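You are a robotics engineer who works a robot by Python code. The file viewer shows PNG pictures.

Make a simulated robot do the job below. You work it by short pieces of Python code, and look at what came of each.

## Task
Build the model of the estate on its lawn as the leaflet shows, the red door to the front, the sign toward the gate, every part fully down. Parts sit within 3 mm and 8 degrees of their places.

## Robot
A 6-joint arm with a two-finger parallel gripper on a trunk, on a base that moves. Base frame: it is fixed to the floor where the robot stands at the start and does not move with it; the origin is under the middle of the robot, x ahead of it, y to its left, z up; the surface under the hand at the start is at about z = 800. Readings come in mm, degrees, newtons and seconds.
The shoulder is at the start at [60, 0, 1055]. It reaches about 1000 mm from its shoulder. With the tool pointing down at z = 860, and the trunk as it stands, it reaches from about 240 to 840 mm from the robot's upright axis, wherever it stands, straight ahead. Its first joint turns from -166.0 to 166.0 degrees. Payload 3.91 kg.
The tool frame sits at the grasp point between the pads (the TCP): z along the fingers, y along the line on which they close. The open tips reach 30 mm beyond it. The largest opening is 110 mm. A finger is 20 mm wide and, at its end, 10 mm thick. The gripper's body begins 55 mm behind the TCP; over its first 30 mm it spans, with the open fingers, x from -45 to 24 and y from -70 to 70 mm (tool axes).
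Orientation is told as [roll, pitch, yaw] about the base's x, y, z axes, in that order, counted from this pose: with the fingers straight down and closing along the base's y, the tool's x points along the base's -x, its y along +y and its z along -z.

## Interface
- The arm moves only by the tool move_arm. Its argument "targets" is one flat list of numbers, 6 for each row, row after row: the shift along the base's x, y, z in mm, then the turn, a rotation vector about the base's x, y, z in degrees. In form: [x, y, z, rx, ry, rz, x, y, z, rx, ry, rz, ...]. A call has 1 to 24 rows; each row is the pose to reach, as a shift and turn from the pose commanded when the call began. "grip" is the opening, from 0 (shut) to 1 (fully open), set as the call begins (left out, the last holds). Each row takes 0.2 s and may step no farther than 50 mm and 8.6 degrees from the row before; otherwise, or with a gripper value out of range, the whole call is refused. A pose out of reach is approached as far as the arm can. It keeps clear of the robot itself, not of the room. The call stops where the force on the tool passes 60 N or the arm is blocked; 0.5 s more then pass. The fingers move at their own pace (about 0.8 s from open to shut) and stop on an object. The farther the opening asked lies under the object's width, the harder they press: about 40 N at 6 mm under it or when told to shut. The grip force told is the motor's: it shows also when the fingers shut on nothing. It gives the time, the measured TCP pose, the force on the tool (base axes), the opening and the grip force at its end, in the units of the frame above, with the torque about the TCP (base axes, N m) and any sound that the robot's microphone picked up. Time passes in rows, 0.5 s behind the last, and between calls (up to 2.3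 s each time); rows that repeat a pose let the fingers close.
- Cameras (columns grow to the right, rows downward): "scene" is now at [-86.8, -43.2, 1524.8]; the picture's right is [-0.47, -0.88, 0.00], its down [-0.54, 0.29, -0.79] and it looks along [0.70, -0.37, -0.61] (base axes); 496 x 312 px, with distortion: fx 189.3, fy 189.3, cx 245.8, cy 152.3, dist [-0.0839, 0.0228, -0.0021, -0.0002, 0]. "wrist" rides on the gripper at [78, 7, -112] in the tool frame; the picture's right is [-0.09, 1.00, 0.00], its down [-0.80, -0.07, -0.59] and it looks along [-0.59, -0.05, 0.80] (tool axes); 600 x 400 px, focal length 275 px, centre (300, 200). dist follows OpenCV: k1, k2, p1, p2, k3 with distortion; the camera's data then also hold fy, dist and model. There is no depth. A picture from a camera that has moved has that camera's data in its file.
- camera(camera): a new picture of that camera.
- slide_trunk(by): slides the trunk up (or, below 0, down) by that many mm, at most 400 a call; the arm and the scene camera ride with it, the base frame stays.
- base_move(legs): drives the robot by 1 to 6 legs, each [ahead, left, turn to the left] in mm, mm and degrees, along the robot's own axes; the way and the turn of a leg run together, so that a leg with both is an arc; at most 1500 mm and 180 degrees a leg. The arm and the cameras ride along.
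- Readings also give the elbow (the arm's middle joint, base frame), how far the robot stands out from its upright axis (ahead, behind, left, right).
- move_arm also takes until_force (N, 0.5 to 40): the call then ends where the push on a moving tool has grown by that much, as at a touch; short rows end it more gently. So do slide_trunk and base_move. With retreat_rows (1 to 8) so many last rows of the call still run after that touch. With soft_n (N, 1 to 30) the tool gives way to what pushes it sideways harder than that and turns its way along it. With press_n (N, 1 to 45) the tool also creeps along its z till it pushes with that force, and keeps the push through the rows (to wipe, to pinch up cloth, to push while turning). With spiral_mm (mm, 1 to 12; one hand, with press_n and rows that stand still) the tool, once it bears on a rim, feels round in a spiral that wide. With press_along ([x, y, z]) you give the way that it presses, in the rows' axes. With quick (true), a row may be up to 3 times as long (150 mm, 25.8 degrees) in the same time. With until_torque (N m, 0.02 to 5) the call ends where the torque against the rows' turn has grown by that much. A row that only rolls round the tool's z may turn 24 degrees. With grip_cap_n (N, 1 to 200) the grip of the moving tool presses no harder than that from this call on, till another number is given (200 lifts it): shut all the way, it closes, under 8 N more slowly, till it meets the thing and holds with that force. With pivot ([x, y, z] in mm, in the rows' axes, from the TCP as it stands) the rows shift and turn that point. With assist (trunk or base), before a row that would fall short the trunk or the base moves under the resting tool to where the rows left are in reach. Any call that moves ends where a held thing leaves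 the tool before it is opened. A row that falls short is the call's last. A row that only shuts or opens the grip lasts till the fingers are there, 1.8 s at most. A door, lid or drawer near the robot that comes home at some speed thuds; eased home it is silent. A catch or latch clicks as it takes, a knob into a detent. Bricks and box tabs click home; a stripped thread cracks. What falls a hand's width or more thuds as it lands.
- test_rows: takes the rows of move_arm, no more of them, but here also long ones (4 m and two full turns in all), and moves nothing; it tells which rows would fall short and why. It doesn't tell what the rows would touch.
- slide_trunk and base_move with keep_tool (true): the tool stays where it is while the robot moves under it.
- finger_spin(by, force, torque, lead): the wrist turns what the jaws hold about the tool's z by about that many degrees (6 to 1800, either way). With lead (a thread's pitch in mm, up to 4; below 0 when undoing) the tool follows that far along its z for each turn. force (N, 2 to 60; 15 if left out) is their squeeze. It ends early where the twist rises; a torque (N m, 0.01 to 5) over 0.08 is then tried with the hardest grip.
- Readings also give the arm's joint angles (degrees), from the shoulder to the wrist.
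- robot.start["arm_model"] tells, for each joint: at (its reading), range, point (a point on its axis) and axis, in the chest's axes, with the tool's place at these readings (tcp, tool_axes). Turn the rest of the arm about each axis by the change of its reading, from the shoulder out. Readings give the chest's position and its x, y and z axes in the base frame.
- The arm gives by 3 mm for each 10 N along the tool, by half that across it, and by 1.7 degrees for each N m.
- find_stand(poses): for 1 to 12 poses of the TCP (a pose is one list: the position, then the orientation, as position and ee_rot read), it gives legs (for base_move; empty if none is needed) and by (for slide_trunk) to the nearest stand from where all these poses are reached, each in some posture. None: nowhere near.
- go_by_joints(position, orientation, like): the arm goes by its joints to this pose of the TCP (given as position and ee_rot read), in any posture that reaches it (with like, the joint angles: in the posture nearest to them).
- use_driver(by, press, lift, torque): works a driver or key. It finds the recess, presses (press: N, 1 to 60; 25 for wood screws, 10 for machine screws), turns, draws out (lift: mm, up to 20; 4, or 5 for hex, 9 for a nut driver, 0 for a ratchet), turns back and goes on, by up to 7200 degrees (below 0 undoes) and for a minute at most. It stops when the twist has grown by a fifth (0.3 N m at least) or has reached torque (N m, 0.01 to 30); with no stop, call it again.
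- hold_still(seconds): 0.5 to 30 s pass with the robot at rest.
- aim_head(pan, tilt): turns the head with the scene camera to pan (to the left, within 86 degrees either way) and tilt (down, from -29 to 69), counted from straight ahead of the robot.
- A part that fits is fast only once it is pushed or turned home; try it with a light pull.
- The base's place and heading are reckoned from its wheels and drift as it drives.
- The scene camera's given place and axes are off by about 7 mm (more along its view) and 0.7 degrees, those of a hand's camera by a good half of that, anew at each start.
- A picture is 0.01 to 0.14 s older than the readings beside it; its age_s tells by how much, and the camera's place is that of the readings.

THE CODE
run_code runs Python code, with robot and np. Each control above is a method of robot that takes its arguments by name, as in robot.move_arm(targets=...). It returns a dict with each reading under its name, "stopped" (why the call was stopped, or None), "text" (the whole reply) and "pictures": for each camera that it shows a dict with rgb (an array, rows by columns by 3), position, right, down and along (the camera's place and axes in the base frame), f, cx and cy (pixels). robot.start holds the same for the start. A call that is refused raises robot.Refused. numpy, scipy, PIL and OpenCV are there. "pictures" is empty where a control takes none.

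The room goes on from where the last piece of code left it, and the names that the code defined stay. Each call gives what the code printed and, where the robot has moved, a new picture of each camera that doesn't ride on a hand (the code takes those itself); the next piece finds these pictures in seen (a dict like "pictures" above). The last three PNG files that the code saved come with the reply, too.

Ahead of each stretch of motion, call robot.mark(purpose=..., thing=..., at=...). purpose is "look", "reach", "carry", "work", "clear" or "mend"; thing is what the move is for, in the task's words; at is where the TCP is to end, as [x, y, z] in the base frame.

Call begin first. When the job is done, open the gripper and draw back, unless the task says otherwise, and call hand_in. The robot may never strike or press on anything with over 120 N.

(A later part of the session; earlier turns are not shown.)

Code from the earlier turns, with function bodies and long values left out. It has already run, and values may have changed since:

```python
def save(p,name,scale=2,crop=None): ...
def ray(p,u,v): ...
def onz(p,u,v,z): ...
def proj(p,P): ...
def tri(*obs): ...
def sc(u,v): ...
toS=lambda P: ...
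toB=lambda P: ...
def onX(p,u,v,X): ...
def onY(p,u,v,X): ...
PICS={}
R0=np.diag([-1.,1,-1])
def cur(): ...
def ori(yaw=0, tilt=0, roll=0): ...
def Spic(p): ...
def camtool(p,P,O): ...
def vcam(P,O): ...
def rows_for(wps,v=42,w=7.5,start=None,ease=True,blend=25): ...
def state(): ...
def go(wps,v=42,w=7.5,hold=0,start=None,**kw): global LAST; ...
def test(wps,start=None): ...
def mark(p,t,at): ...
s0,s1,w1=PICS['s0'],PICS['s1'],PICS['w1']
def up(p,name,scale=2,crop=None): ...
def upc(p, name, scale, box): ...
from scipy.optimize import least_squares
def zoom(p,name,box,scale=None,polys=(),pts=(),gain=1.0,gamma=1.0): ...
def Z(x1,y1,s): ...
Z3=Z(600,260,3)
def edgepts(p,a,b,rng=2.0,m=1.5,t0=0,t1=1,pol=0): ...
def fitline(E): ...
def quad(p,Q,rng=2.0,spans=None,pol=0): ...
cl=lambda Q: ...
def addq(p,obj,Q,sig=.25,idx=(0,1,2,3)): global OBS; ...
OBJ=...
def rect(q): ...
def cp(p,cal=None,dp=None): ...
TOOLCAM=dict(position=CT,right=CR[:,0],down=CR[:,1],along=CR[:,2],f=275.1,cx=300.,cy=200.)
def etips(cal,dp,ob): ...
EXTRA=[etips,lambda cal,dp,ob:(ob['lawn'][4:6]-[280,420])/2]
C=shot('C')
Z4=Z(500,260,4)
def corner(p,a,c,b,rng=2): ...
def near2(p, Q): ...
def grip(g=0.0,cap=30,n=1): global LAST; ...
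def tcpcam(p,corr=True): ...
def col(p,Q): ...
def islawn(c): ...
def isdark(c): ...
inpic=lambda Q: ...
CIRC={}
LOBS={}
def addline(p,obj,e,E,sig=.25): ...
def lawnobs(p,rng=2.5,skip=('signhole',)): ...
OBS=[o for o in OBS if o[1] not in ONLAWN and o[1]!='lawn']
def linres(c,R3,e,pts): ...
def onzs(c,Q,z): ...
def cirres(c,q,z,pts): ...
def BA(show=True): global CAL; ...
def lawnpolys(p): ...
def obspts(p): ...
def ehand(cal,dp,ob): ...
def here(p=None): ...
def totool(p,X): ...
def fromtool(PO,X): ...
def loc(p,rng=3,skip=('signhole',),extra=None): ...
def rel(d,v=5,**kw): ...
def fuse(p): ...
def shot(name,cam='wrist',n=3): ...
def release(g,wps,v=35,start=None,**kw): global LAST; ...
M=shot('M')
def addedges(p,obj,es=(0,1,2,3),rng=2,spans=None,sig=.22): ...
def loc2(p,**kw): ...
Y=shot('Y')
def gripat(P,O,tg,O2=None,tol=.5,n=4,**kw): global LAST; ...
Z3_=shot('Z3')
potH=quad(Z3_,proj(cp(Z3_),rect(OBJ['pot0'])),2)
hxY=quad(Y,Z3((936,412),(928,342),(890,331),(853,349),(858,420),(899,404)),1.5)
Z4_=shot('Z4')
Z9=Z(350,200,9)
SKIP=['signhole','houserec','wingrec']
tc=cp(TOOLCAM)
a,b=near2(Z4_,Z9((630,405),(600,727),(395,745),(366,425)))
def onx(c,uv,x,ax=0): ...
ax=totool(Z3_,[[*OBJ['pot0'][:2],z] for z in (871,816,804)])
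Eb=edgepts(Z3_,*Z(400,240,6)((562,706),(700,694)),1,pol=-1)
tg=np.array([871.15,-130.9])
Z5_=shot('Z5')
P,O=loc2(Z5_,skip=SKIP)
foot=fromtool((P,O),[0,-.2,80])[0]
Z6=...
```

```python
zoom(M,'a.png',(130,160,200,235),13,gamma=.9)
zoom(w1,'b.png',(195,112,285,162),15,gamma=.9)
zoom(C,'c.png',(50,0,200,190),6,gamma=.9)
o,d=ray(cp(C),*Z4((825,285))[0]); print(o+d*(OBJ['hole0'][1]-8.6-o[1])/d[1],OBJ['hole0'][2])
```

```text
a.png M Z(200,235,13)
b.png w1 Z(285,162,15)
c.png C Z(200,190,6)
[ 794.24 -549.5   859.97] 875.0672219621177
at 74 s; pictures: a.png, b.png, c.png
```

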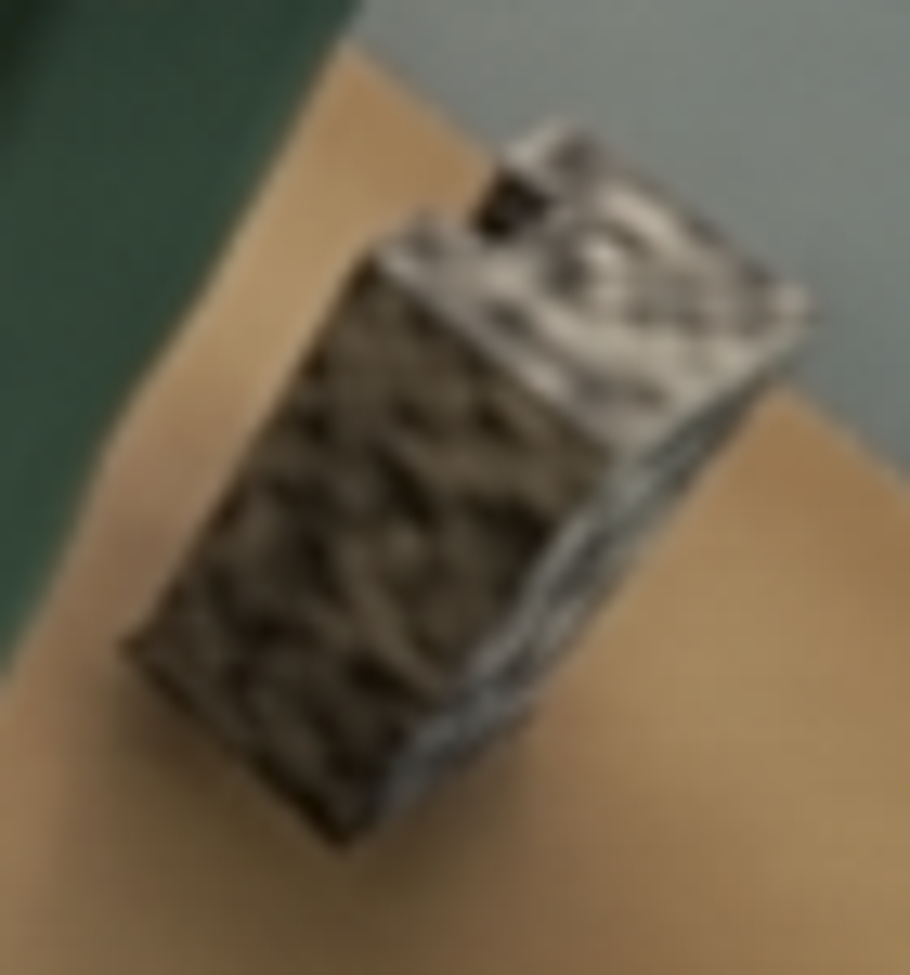

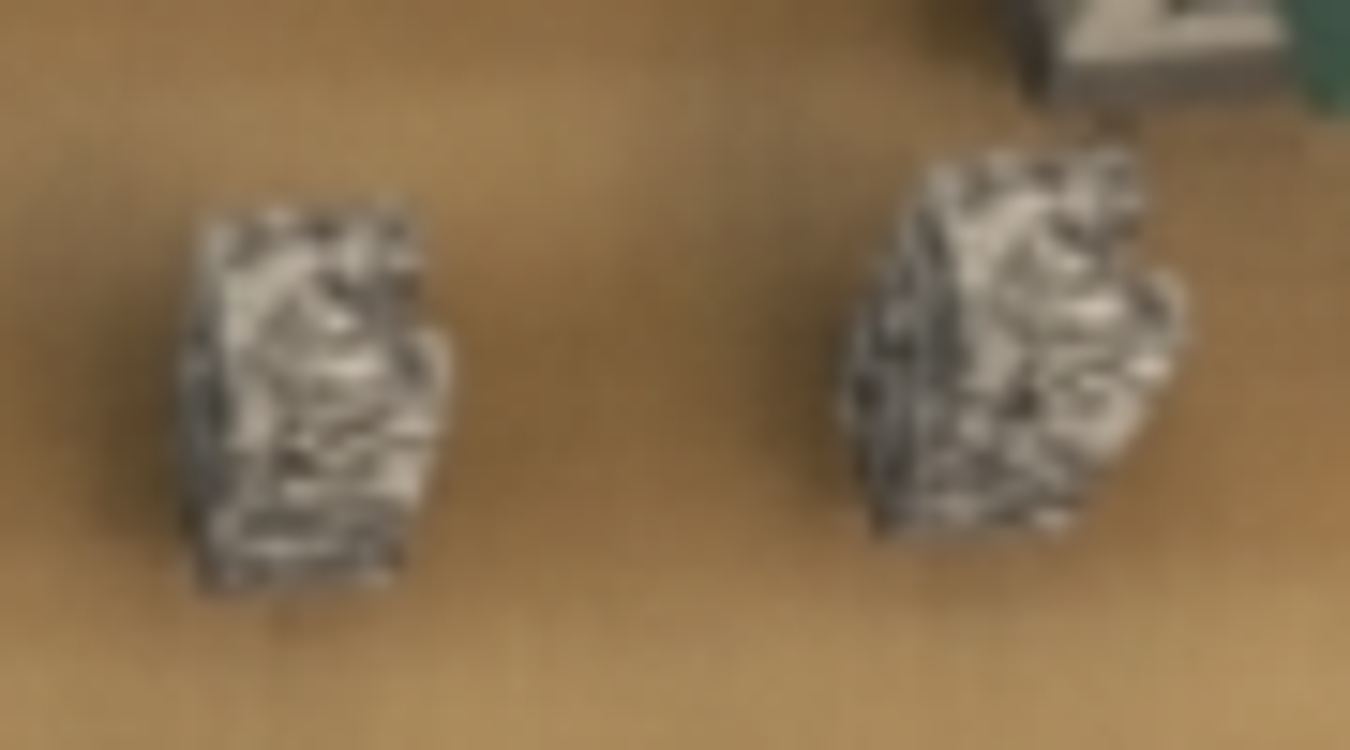

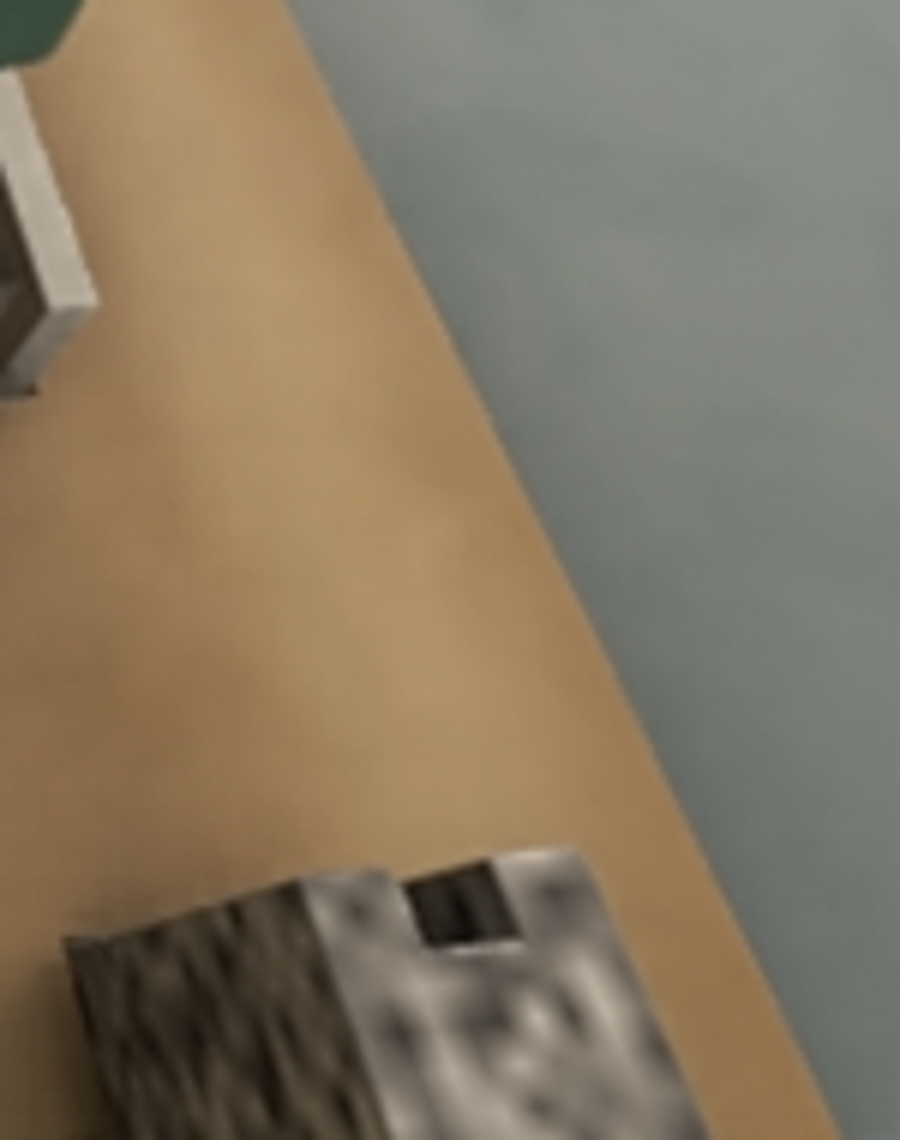

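```python
Z13=Z(200,235,13); Z15=Z(285,162,15); Z6c=Z(200,190,6)
OBJ['pA']=np.array([737,-397,860,-1,20,20.]);OBJ['pB']=np.array([736,-469,860,-1,20,20.])
addq(M,'pA',Z13((822,305),(566,116),(375,255),(622,450)),.5); addq(w1,'pA',Z15((222,395),(453,378),(415,197),(200,210)),.6,(2,3))
addq(C,'pB',Z6c((0,0),(582,847),(303,879),(0,0)),.4,(1,2)); addq(w1,'pB',Z15((965,340),(1192,320),(1137,146),(927,163)),.6,(2,3))
def fitobj(k,size=None,free=()):
    Ob=[o for o in OBS if o[1]==k]; L=[(a,v) for a,v in LOBS.items() if a[1]==k]
    def f(q):
        R3=rect(q)
        return np.concatenate([(proj(cp(PICS[a]),R3[i])[0]-uv)/s for a,b,i,uv,s in Ob]+[linres(cp(PICS[a[0]]),R3,a[2],v[0])/v[1] for a,v in L]+[(q-OBJ[k])/30]+([(q[4:]-size)/.2] if size else []))
    s=least_squares(f,OBJ[k],loss='soft_l1',f_scale=2); OBJ[k]=s.x; print(k,s.x,'rms %.2f'%np.sqrt(np.mean(s.fun**2)))
fitobj('pA',(20,20));fitobj('pB',(20,20))
P,O=here(Z6); q=OBJ['pA']
mark('clear','the chimney',(871,-131,965))
release(40,[((P[0],P[1],966),None)],start=(P,O))
Z7=shot('Z7'); loc(Z7,skip=SKIP)
mark('reach','the first gate post',(q[0],q[1],q[2]+8))
go([((800,-250,955),None),((q[0],q[1]+20,q[2]+50),None),((q[0],q[1],q[2]+38),ori(-91))],start=here(Z7),v=44)
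a1=shot('a1')
OBJ['pot1']=np.array([871.3,-131,923,-1,10.1,10.1])
zoom(Z7,'a.png',(150,0,450,240),4,polys=[cl(proj(cp(Z7),rect(OBJ[k]))) for k in('pot1',)])
zoom(a1,'b.png',(220,90,380,240),7,polys=[cl(proj(cp(a1),rect(OBJ[k]))) for k in('pA','pB')])
```

```text
pA [ 736.65 -393.86  861.93    0.47   19.93   19.77] rms 0.79
pB [ 735.54 -463.09  860.81   -0.33   19.75   19.97] rms 0.61
P [ 868.94 -132.36  965.8 ] rpy [  0.   -0.1 -90.6] F [-0.45 -0.37  0.8 ] T [-0.01, 0.0, 0.03] gap 39.8 gf 0.1 stop None t 74.9
   > joints allow a turn about the tool's z of: [50.0, -290.0]
loc Z7 10 0 dp [ 0.02 -0.03 -0.53 -0.01 -0.01 -0.01] rms 0.45 tcp [ 869.64 -131.78  965.05] [  0.03  -0.13 -90.67]
P [ 737.76 -392.18  900.1 ] rpy [  0.    0.1 -91. ] F [ 0.52 -0.12  0.4 ] T [0.01, 0.0, -0.02] gap 39.8 gf 0.1 stop None t 77.6
   > joints allow a turn about the tool's z of: [70.0, -270.0]
a.png Z7 Z(450,240,4)
b.png a1 Z(380,240,7)
at 78 s; pictures: scene, a.png, b.png
```

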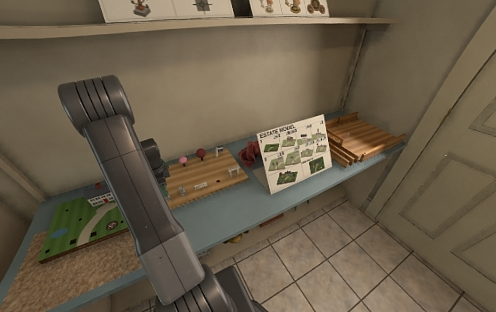

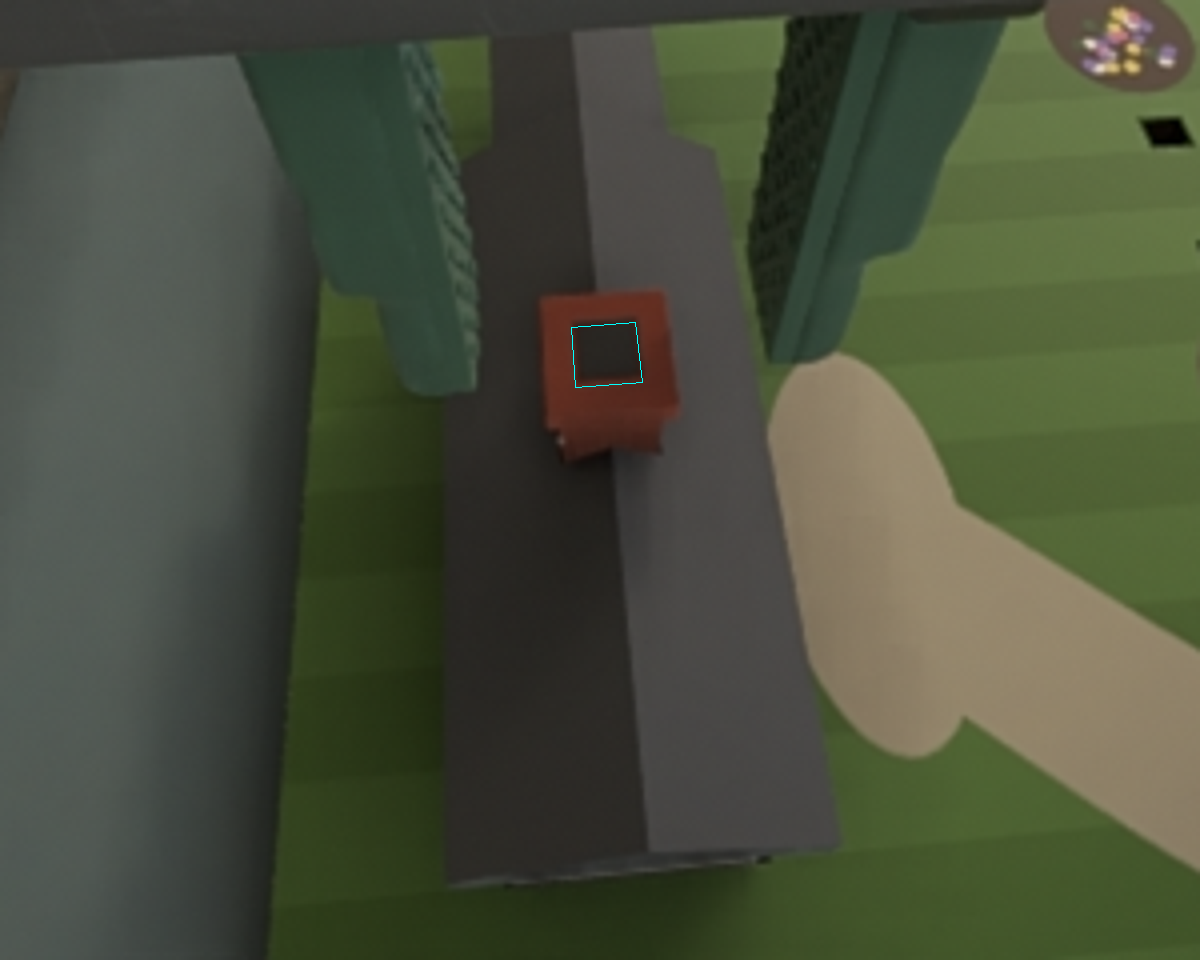

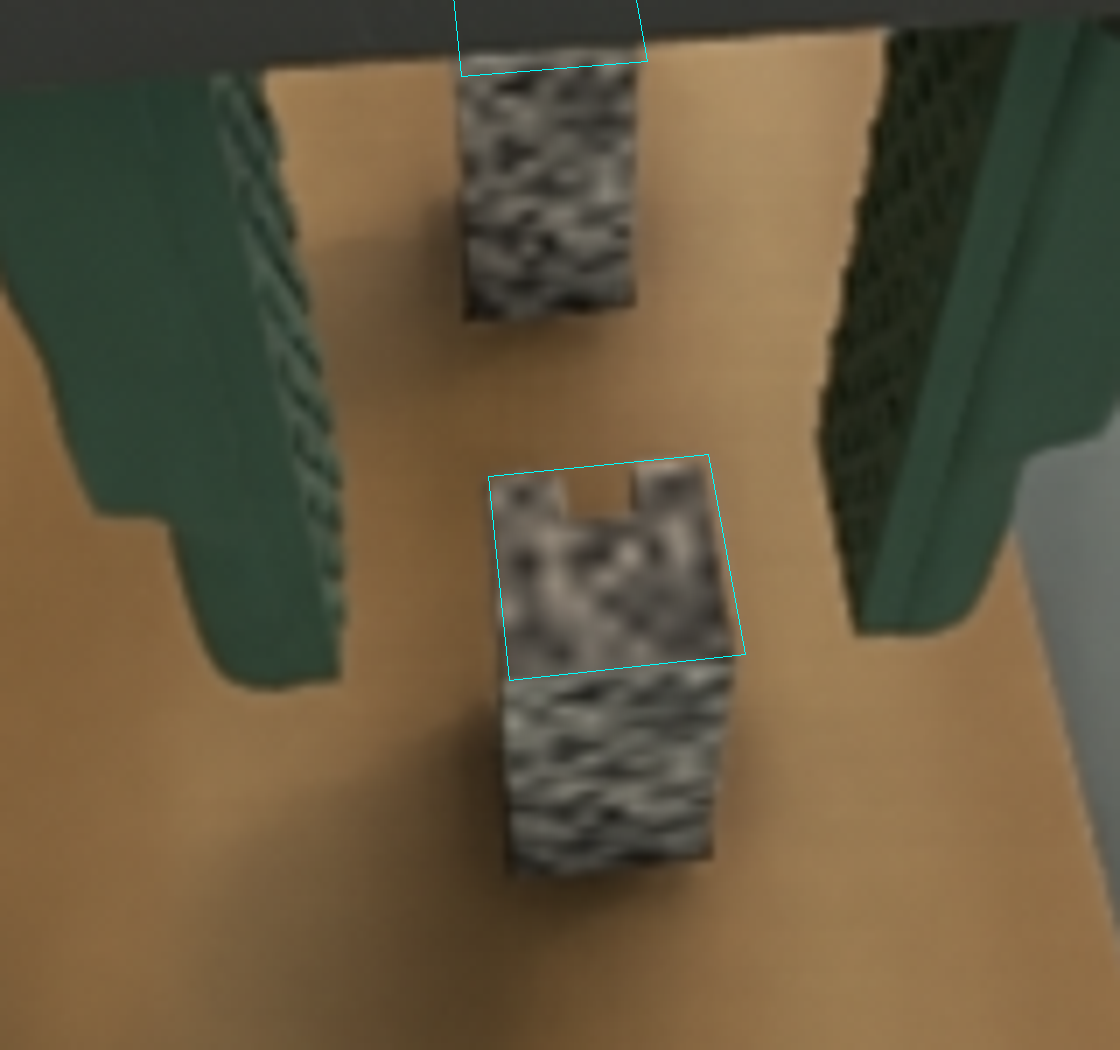

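```python
Z7z=Z(380,240,7)
addq(Z7,'pot1',quad(Z7,proj(cp(Z7),rect(OBJ['pot1'])),2)); fitobj('pot1',(10.1,10.1))
addq(a1,'pA',Z7z((736,656),(707,458),(489,477),(501,679)),.3); addq(a1,'pB',Z7z((641,62),(0,0),(0,0),(456,76)),.4,(0,3)); loc(a1,skip=SKIP); fitobj('pA',(20,20)); fitobj('pB',(20,20)); loc(a1,skip=SKIP)
print('foot',onzs(cp(a1),Z7z((508,878),(713,860),(463,322),(636,307)),816.3)[0])
tg=OBJ['pA'][:2].copy()
go([((*tg,890),ori(-90.9)),((*tg,872),None)],v=15,start=here(a1))
a2=shot('a2')
zoom(a2,'b.png',(220,90,380,240),7,polys=[cl(proj(cp(a2),rect(OBJ[k]))) for k in('pA',)])
```

```text
pot1 [ 871.15 -131.89  923.02   -1.77   10.07   10.13] rms 0.57
loc a1 2 0 dp [-0.44 -0.19 -0.52 -0.03  0.   -0.04] rms 1.09 tcp [ 738.47 -391.89  899.55] [ -0.01   0.05 -91.14]
pA [ 736.65 -393.86  861.94   -0.79   19.81   19.61] rms 0.85
pB [ 735.62 -463.07  860.89   -0.44   19.71   19.98] rms 0.56
loc a1 2 0 dp [-0.42 -0.21 -0.47 -0.03 -0.01 -0.06] rms 0.56 tcp [ 738.49 -391.89  899.59] [ -0.     0.06 -91.15]
foot [[ 747.63 -383.38  816.3 ]
 [ 726.54 -382.96  816.3 ]
 [ 746.91 -453.19  816.3 ]
 [ 725.37 -453.09  816.3 ]]
P [ 735.16 -395.02  871.8 ] rpy [  0.    0.1 -91. ] F [-0.29  0.56 -0.1 ] T [0.0, 0.0, 0.01] gap 39.8 gf 0.1 stop None t 78.7
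   > joints allow a turn about the tool's z of: [70.0, -270.0]
b.png a2 Z(380,240,7)
at 79 s; pictures: scene, b.png
```

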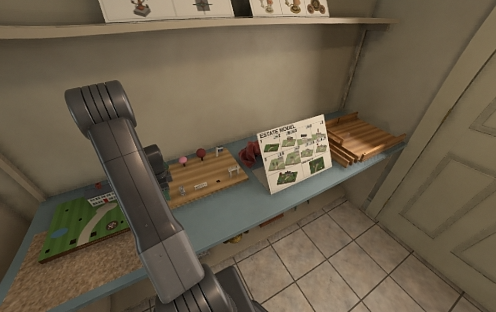

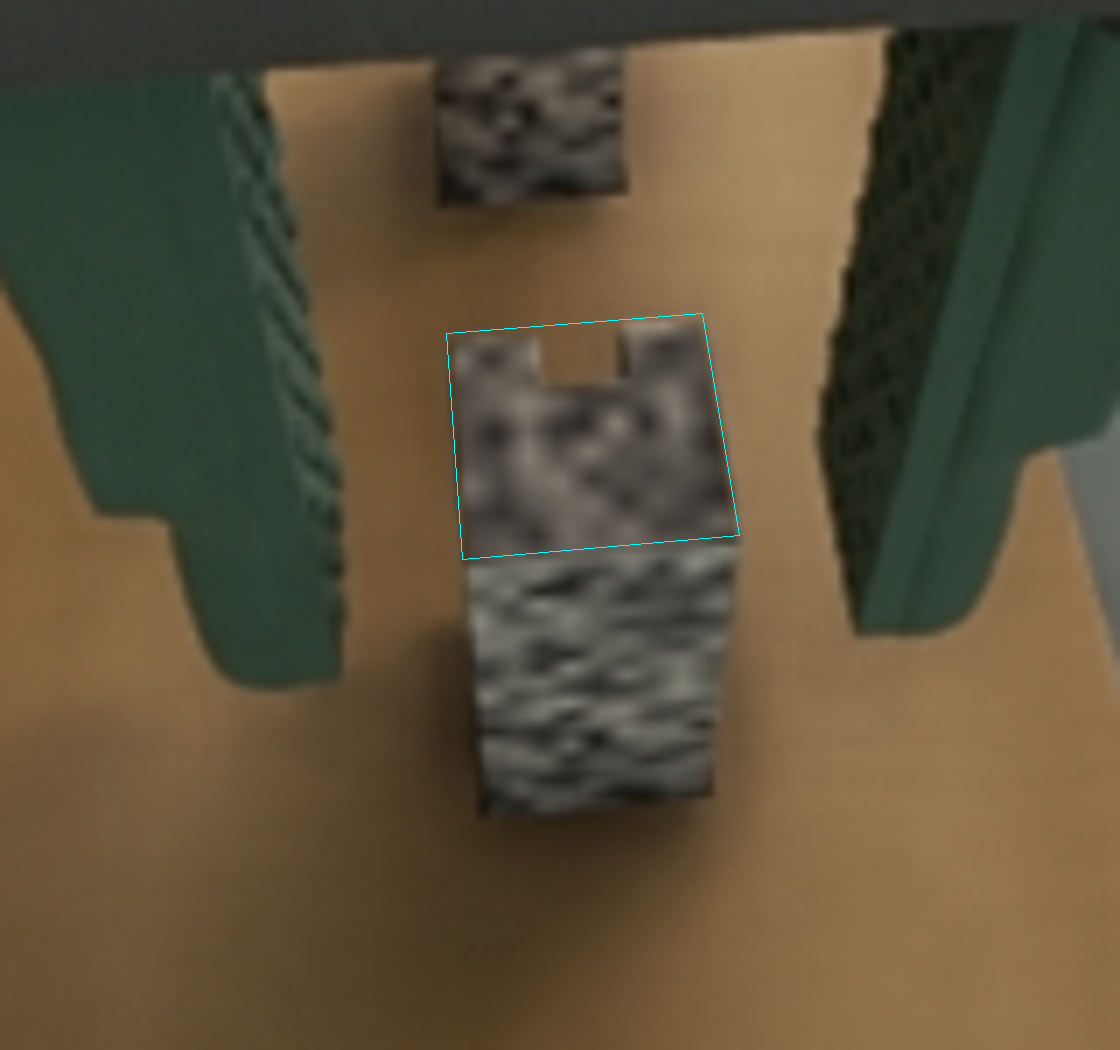

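```python
addq(a2,'pA',Z7z((738,539),(703,318),(451,338),(464,562)),.3); P,O=loc2(a2,skip=SKIP)
gripat(P,O,tg+[.1,0],tol=.6)
a3=shot('a3'); P,O=here(a3)
q=OBJ['postL']; mark('carry','the first gate post',(q[0],q[1],878))
go([((P[0],P[1],897),None),((728,-350,910),None),((q[0],q[1]-2,906),ori(-90.93))],v=36,start=(P,O))
a4=shot('a4'); loc(a4,skip=SKIP)
zoom(a3,'a.png',(240,90,350,200),9); zoom(a4,'b.png',(240,90,350,200),9,polys=lawnpolys(a4),gamma=.8);zoom(a4,'c.png',(0,0,600,260),3,polys=lawnpolys(a4),pts=obspts(a4))
```

```text
loc a2 2 0 dp [-0.03 -0.49 -0.61 -0.08 -0.05 -0.04] rms 0.85 tcp [ 736.24 -395.73  871.86] [  0.03  -0.02 -91.14]
P [ 736.6  -392.57  872.3 ] rpy [  0.    0.1 -91. ] F [-0.23  0.17  0.1 ] T [0.02, -0.02, 0.0] gap 19.4 gf 40.1 stop None t 79.6
   > mean force: [0.24, -0.31, 0.32]
   > joints allow a turn about the tool's z of: [70.0, -270.0]
P [691.32 -14.22 906.2 ] rpy [  0.1   0.2 -90.7] F [-0.75  0.29  0.2 ] T [0.0, -0.02, 0.0] gap 19.4 gf 39.9 stop None t 83.0
   > joints allow a turn about the tool's z of: [30.0, -300.0]
loc a4 7 1 dp [ 0.57 -0.02 -0.83  0.03  0.02  0.07] rms 1.24 tcp [692.74 -14.99 905.37] [  0.04   0.23 -90.64]
a.png a3 Z(350,200,9)
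b.png a4 Z(350,200,9)
c.png a4 Z(600,260,3)
at 83 s; pictures: scene, a.png, b.png, c.png
```

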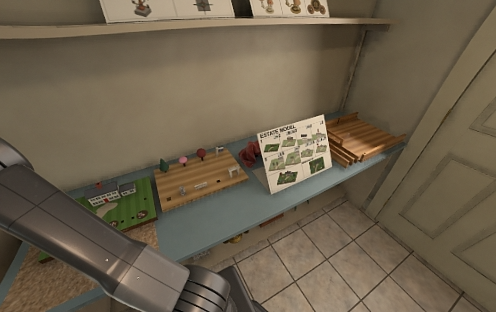

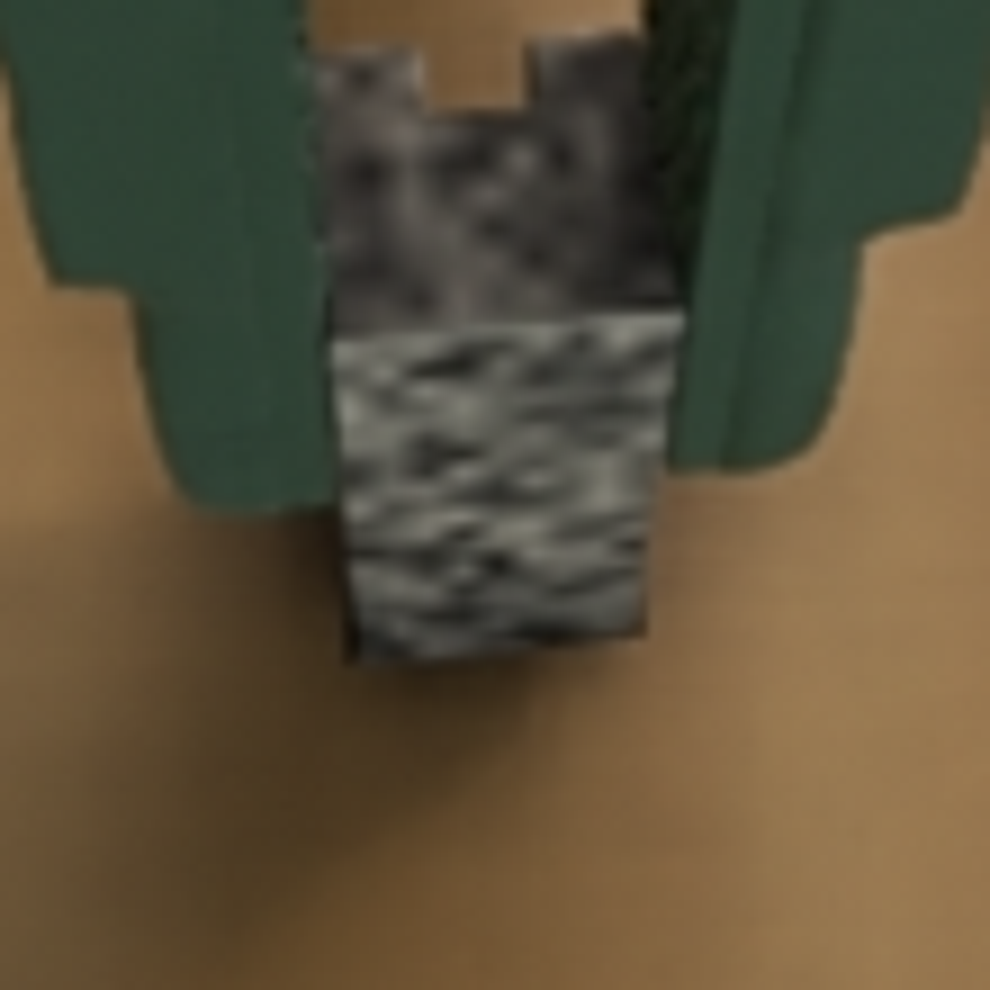

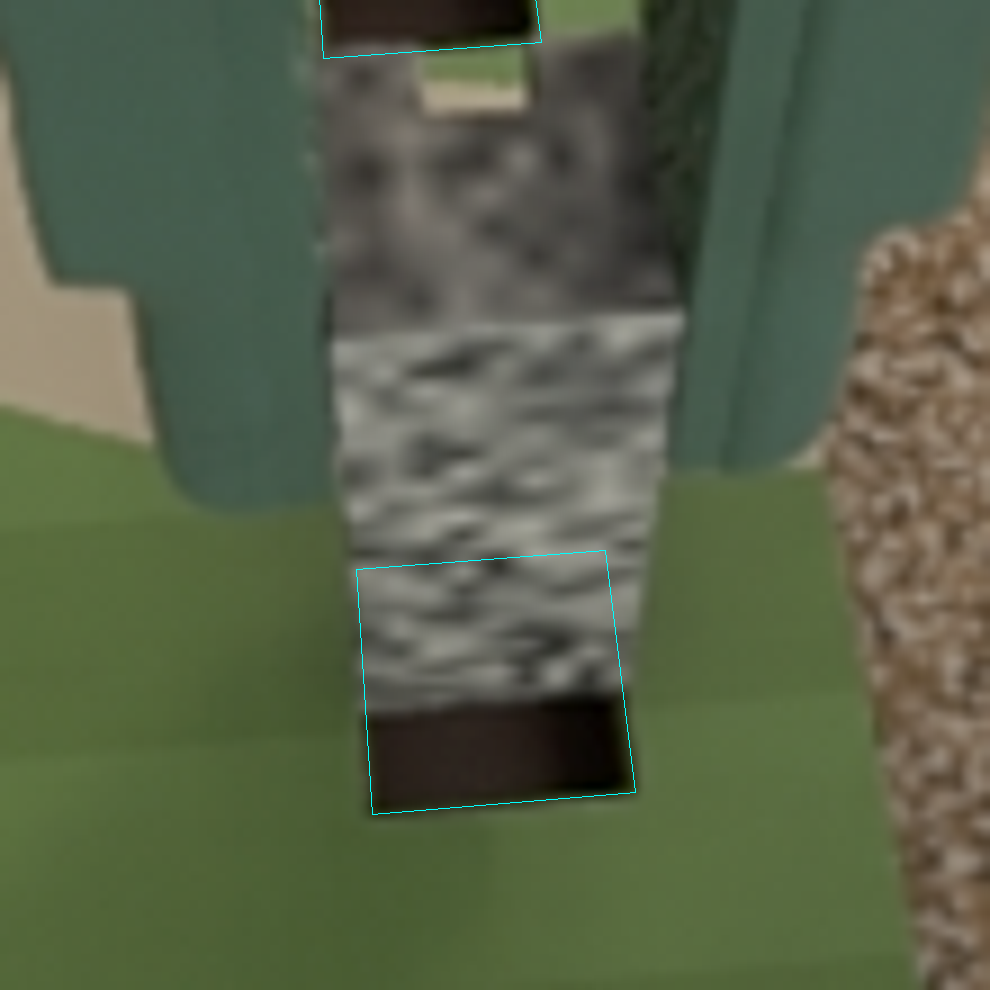

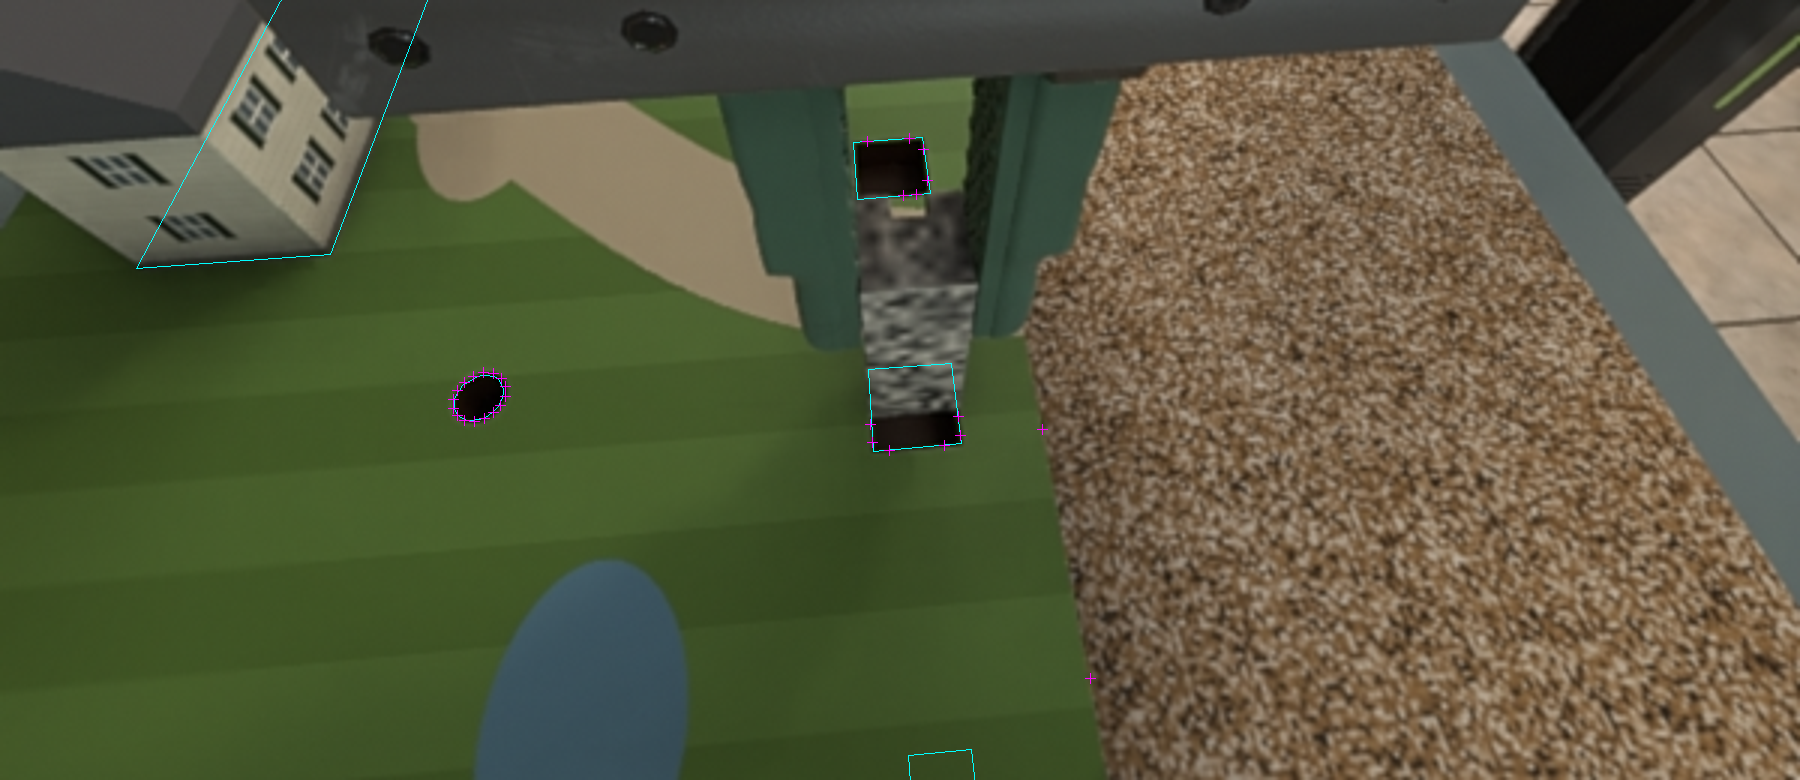

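```python
import time; t0=time.time(); BA(False); print(time.time()-t0); tc=cp(TOOLCAM)
print(OBJ['postL'],OBJ['postR'],OBJ['pA'],CIRC['pinkhole'])
zs=tcpcam(a3)[0][2]-816.3
print('socket edge',onzs(tc,Z9((345,665),(647,641)),zs)[0])
for dz in (10,11,12): print(dz,onzs(tc,Z9((331,340),(686,311),(315,58),(640,35)),dz)[0][:,:2].ravel())
a,b=near2(a4,Z9((662,480),(630,692),(360,712),(342,520)))
for x in (9,9.5,10): print(onx(tc,a,x),onx(tc,b,x))
print(tcpcam(a4)[0],totool(a3,OBJ['pA'][:3]))
```

```text
cal [-1.31  1.45 -0.91 -0.33 -0.07 -0.04] sd [0.42 0.19 0.68 0.05 0.05 0.05] rms 0.6095349239932554
24.574172735214233
[692.5  -11.63 824.83  -0.92  20.84  20.37] [691.33 -83.76 824.86  -0.93  20.68  20.68] [ 736.87 -393.69  862.59   -0.94   19.49   19.28] [797.2  -24.54   6.08]
socket edge [[ 10.51  10.98  56.08]
 [ 10.64 -10.32  56.08]]
10 [10.1   9.85 10.05 -9.92 -9.01  9.71 -8.93 -9.86]
11 [  9.55   9.87   9.49 -10.07  -9.72   9.72  -9.64 -10.01]
12 [  8.99   9.88   8.94 -10.22 -10.43   9.74 -10.35 -10.16]
[ 9.   -9.9  69.17] [ 9.   10.14 69.9 ]
[ 9.5  -9.77 67.84] [ 9.5  10.12 68.56]
[10.   -9.64 66.51] [10.   10.11 67.22]
[692.65 -14.82 905.76] [[-0.74 -0.3   9.79]]
at 83 s; pictures: none, as the robot has not moved
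```

```python
NSH=[0]
def look(**kw):
    NSH[0]+=1; p=shot('n%d'%NSH[0]); loc(p,skip=SKIP,**kw); return p
def insert(p,hole,foot,Ot,down,force=10,gap=2.5,tol=1.3):
    T=Ot.as_matrix()@R0; tg=np.array(hole,float)-T@np.array(foot,float); print('tcp at touch',tg)
    go([(tg+[0,0,gap],Ot)],v=8,start=here(p))
    p1=look(); P,O=tcpcam(p1); f=fromtool((P,O),foot)[0]; print('foot err',f-hole)
    if np.abs((f-hole)[:2]).max()>tol: return p1,None
    go([(tg+[0,0,.8],Ot),(tg-[0,0,down],None)],v=4.5,start=(P,O),until_force=force)
    p2=look(); print('foot now',fromtool(tcpcam(p2),foot)[0]-hole); return p1,p2
p1,p2=insert(a4,OBJ['postL'][:3],[-.2,.2,67.5],ori(-90.93),22)
zoom(p1,'a.png',(240,90,350,200),9,polys=lawnpolys(p1),gamma=.8)
if p2: zoom(p2,'b.png',(240,90,350,200),9,polys=lawnpolys(p2),gamma=.8)
```

```text
tcp at touch [692.31 -11.43 892.33]
P [691.13 -11.72 896.6 ] rpy [ -0.1  -0.2 -90.9] F [-0.05  0.3  -0.2 ] T [-0.02, 0.0, 0.0] gap 19.4 gf 39.5 stop None t 84.1
   > joints allow a turn about the tool's z of: [30.0, -300.0]
loc n1 5 1 dp [ 0.23 -0.52 -0.62  0.02 -0.01  0.04] rms 0.45 tcp [692.34 -11.75 895.38] [ -0.13  -0.18 -90.94]
foot err [-0.13 -0.54  3.05]
P [692.65 -11.68 881.2 ] rpy [  0.1   0.  -91. ] F [ 0.39 -0.55  1.7 ] T [-0.04, -0.01, 0.01] gap 19.4 gf 39.8 stop stopped in row 7: the force on the tool changed by as much as was asked; the commanded pose now lies on the row's line, as far along as the tool got t 85.9
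   > joints allow a turn about the tool's z of: [30.0, -300.0]
   > stopped in row 7: the force on the tool changed by as much as was asked; the commanded pose now lies on the row's line, as far along as the tool got
loc n2 3 1 dp [ 0.27  0.47  0.26  0.05 -0.03  0.07] rms 0.52 tcp [692.74 -11.29 881.27] [  0.06   0.09 -90.96]
foot now [  0.51   0.24 -11.06]
a.png n1 Z(350,200,9)
b.png n2 Z(350,200,9)
at 86 s; pictures: scene, a.png, b.png
```

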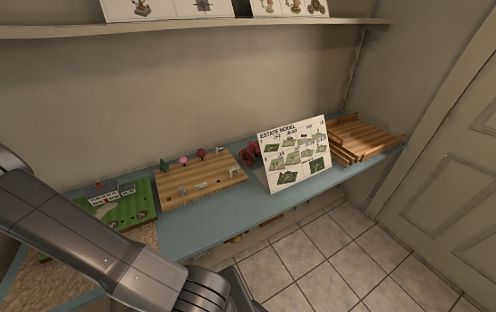

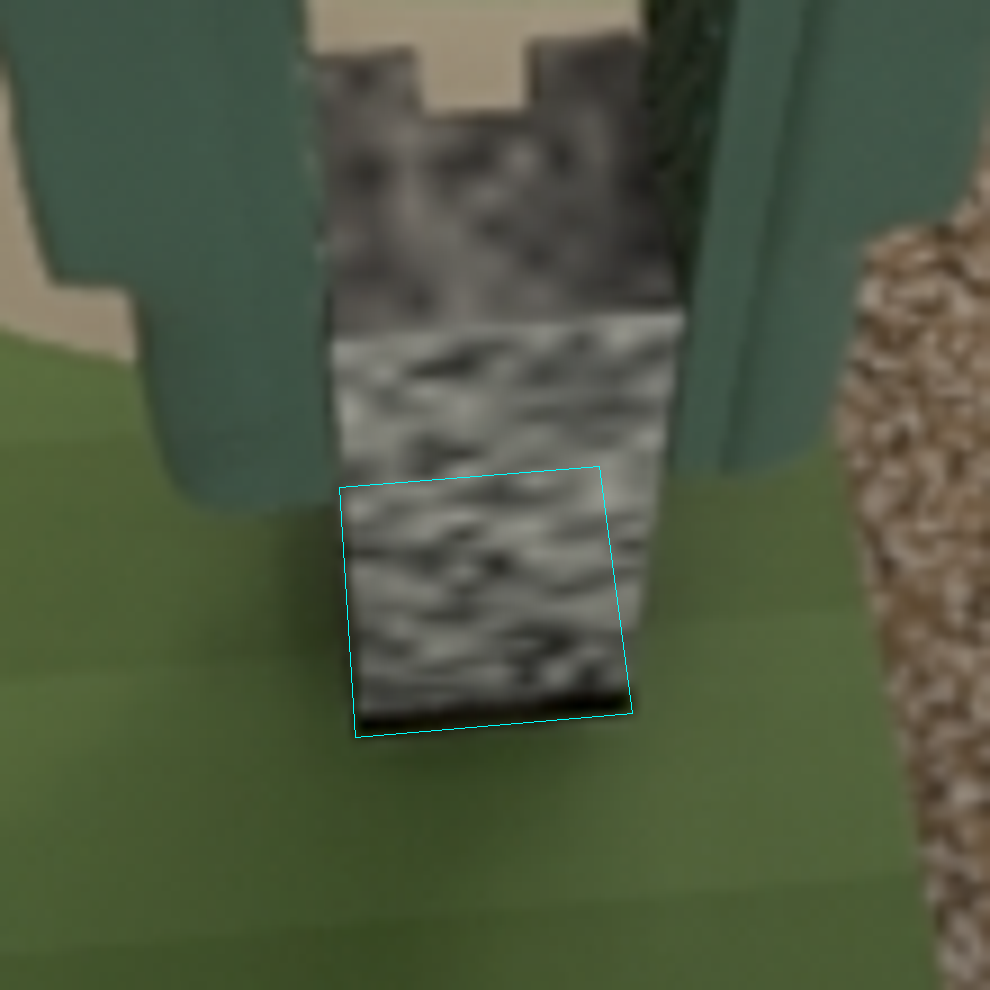

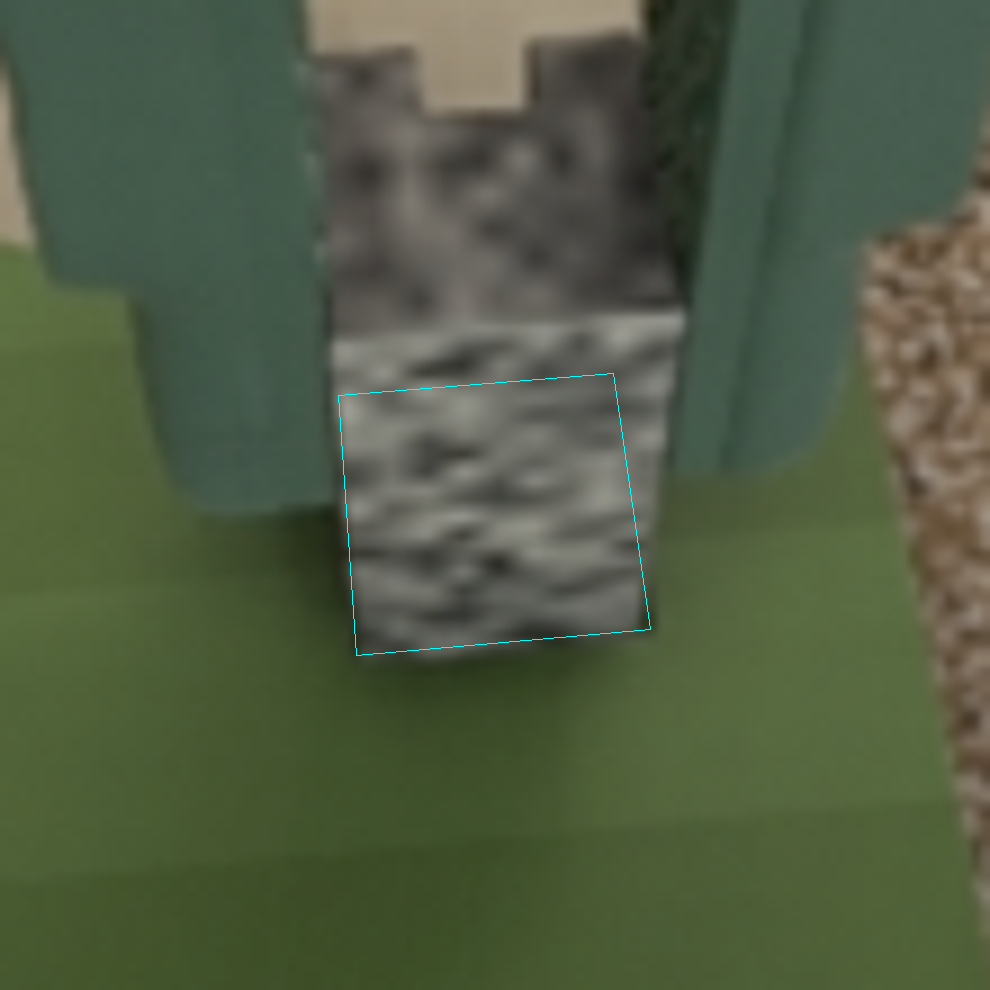

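```python
P,O=here(p2); q=OBJ['pB']
mark('clear','the first gate post',(P[0],P[1],915))
release(40,[((P[0],P[1],915),None)],start=(P,O))
b0=look()
mark('reach','the second gate post',(q[0],q[1],872))
go([((730,-380,915),None),((q[0],q[1]+8,906),None),((q[0],q[1],898),ori(-90.9))],start=here(b0),v=46)
b1=shot('b1')
OBJ['pA1']=np.array([692.6,-11.5,871,-.93,19.5,19.3])
r_=rect(OBJ['postR']); r2=r_-[0,0,12]
zoom(Y,'c.png',(45,35,110,90),14,polys=[cl(proj(cp(Y),r2))],gain=2.5,gamma=.6)
zoom(b0,'a.png',(220,70,380,240),6,polys=[cl(proj(cp(b0),rect(OBJ[k]))) for k in('pA1','postR')])
zoom(b1,'b.png',(220,90,380,240),7,polys=[cl(proj(cp(b1),rect(OBJ[k]))) for k in('pB',)])
```

```text
P [693.49  -9.93 915.8 ] rpy [  0.    0.  -90.9] F [-0.09  0.59 -0.5 ] T [-0.02, 0.02, 0.0] gap 40.4 gf 0.1 stop None t 87.2
   > joints allow a turn about the tool's z of: [30.0, -300.0]
loc n3 6 2 dp [-0.12 -1.22  0.4   0.16 -0.02 -0.03] rms 1.33 tcp [693.95 -11.03 915.15] [ -0.02   0.24 -91.  ]
P [ 734.89 -463.08  898.  ] rpy [  0.   -0.4 -90.9] F [ 0.24 -0.27  0.4 ] T [0.03, 0.01, 0.03] gap 40.4 gf 0.0 stop None t 90.5
   > joints allow a turn about the tool's z of: [80.0, -260.0]
c.png Y Z(110,90,14)
a.png n3 Z(380,240,6)
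b.png b1 Z(380,240,7)
at 91 s; pictures: scene, c.png, a.png, b.png
```

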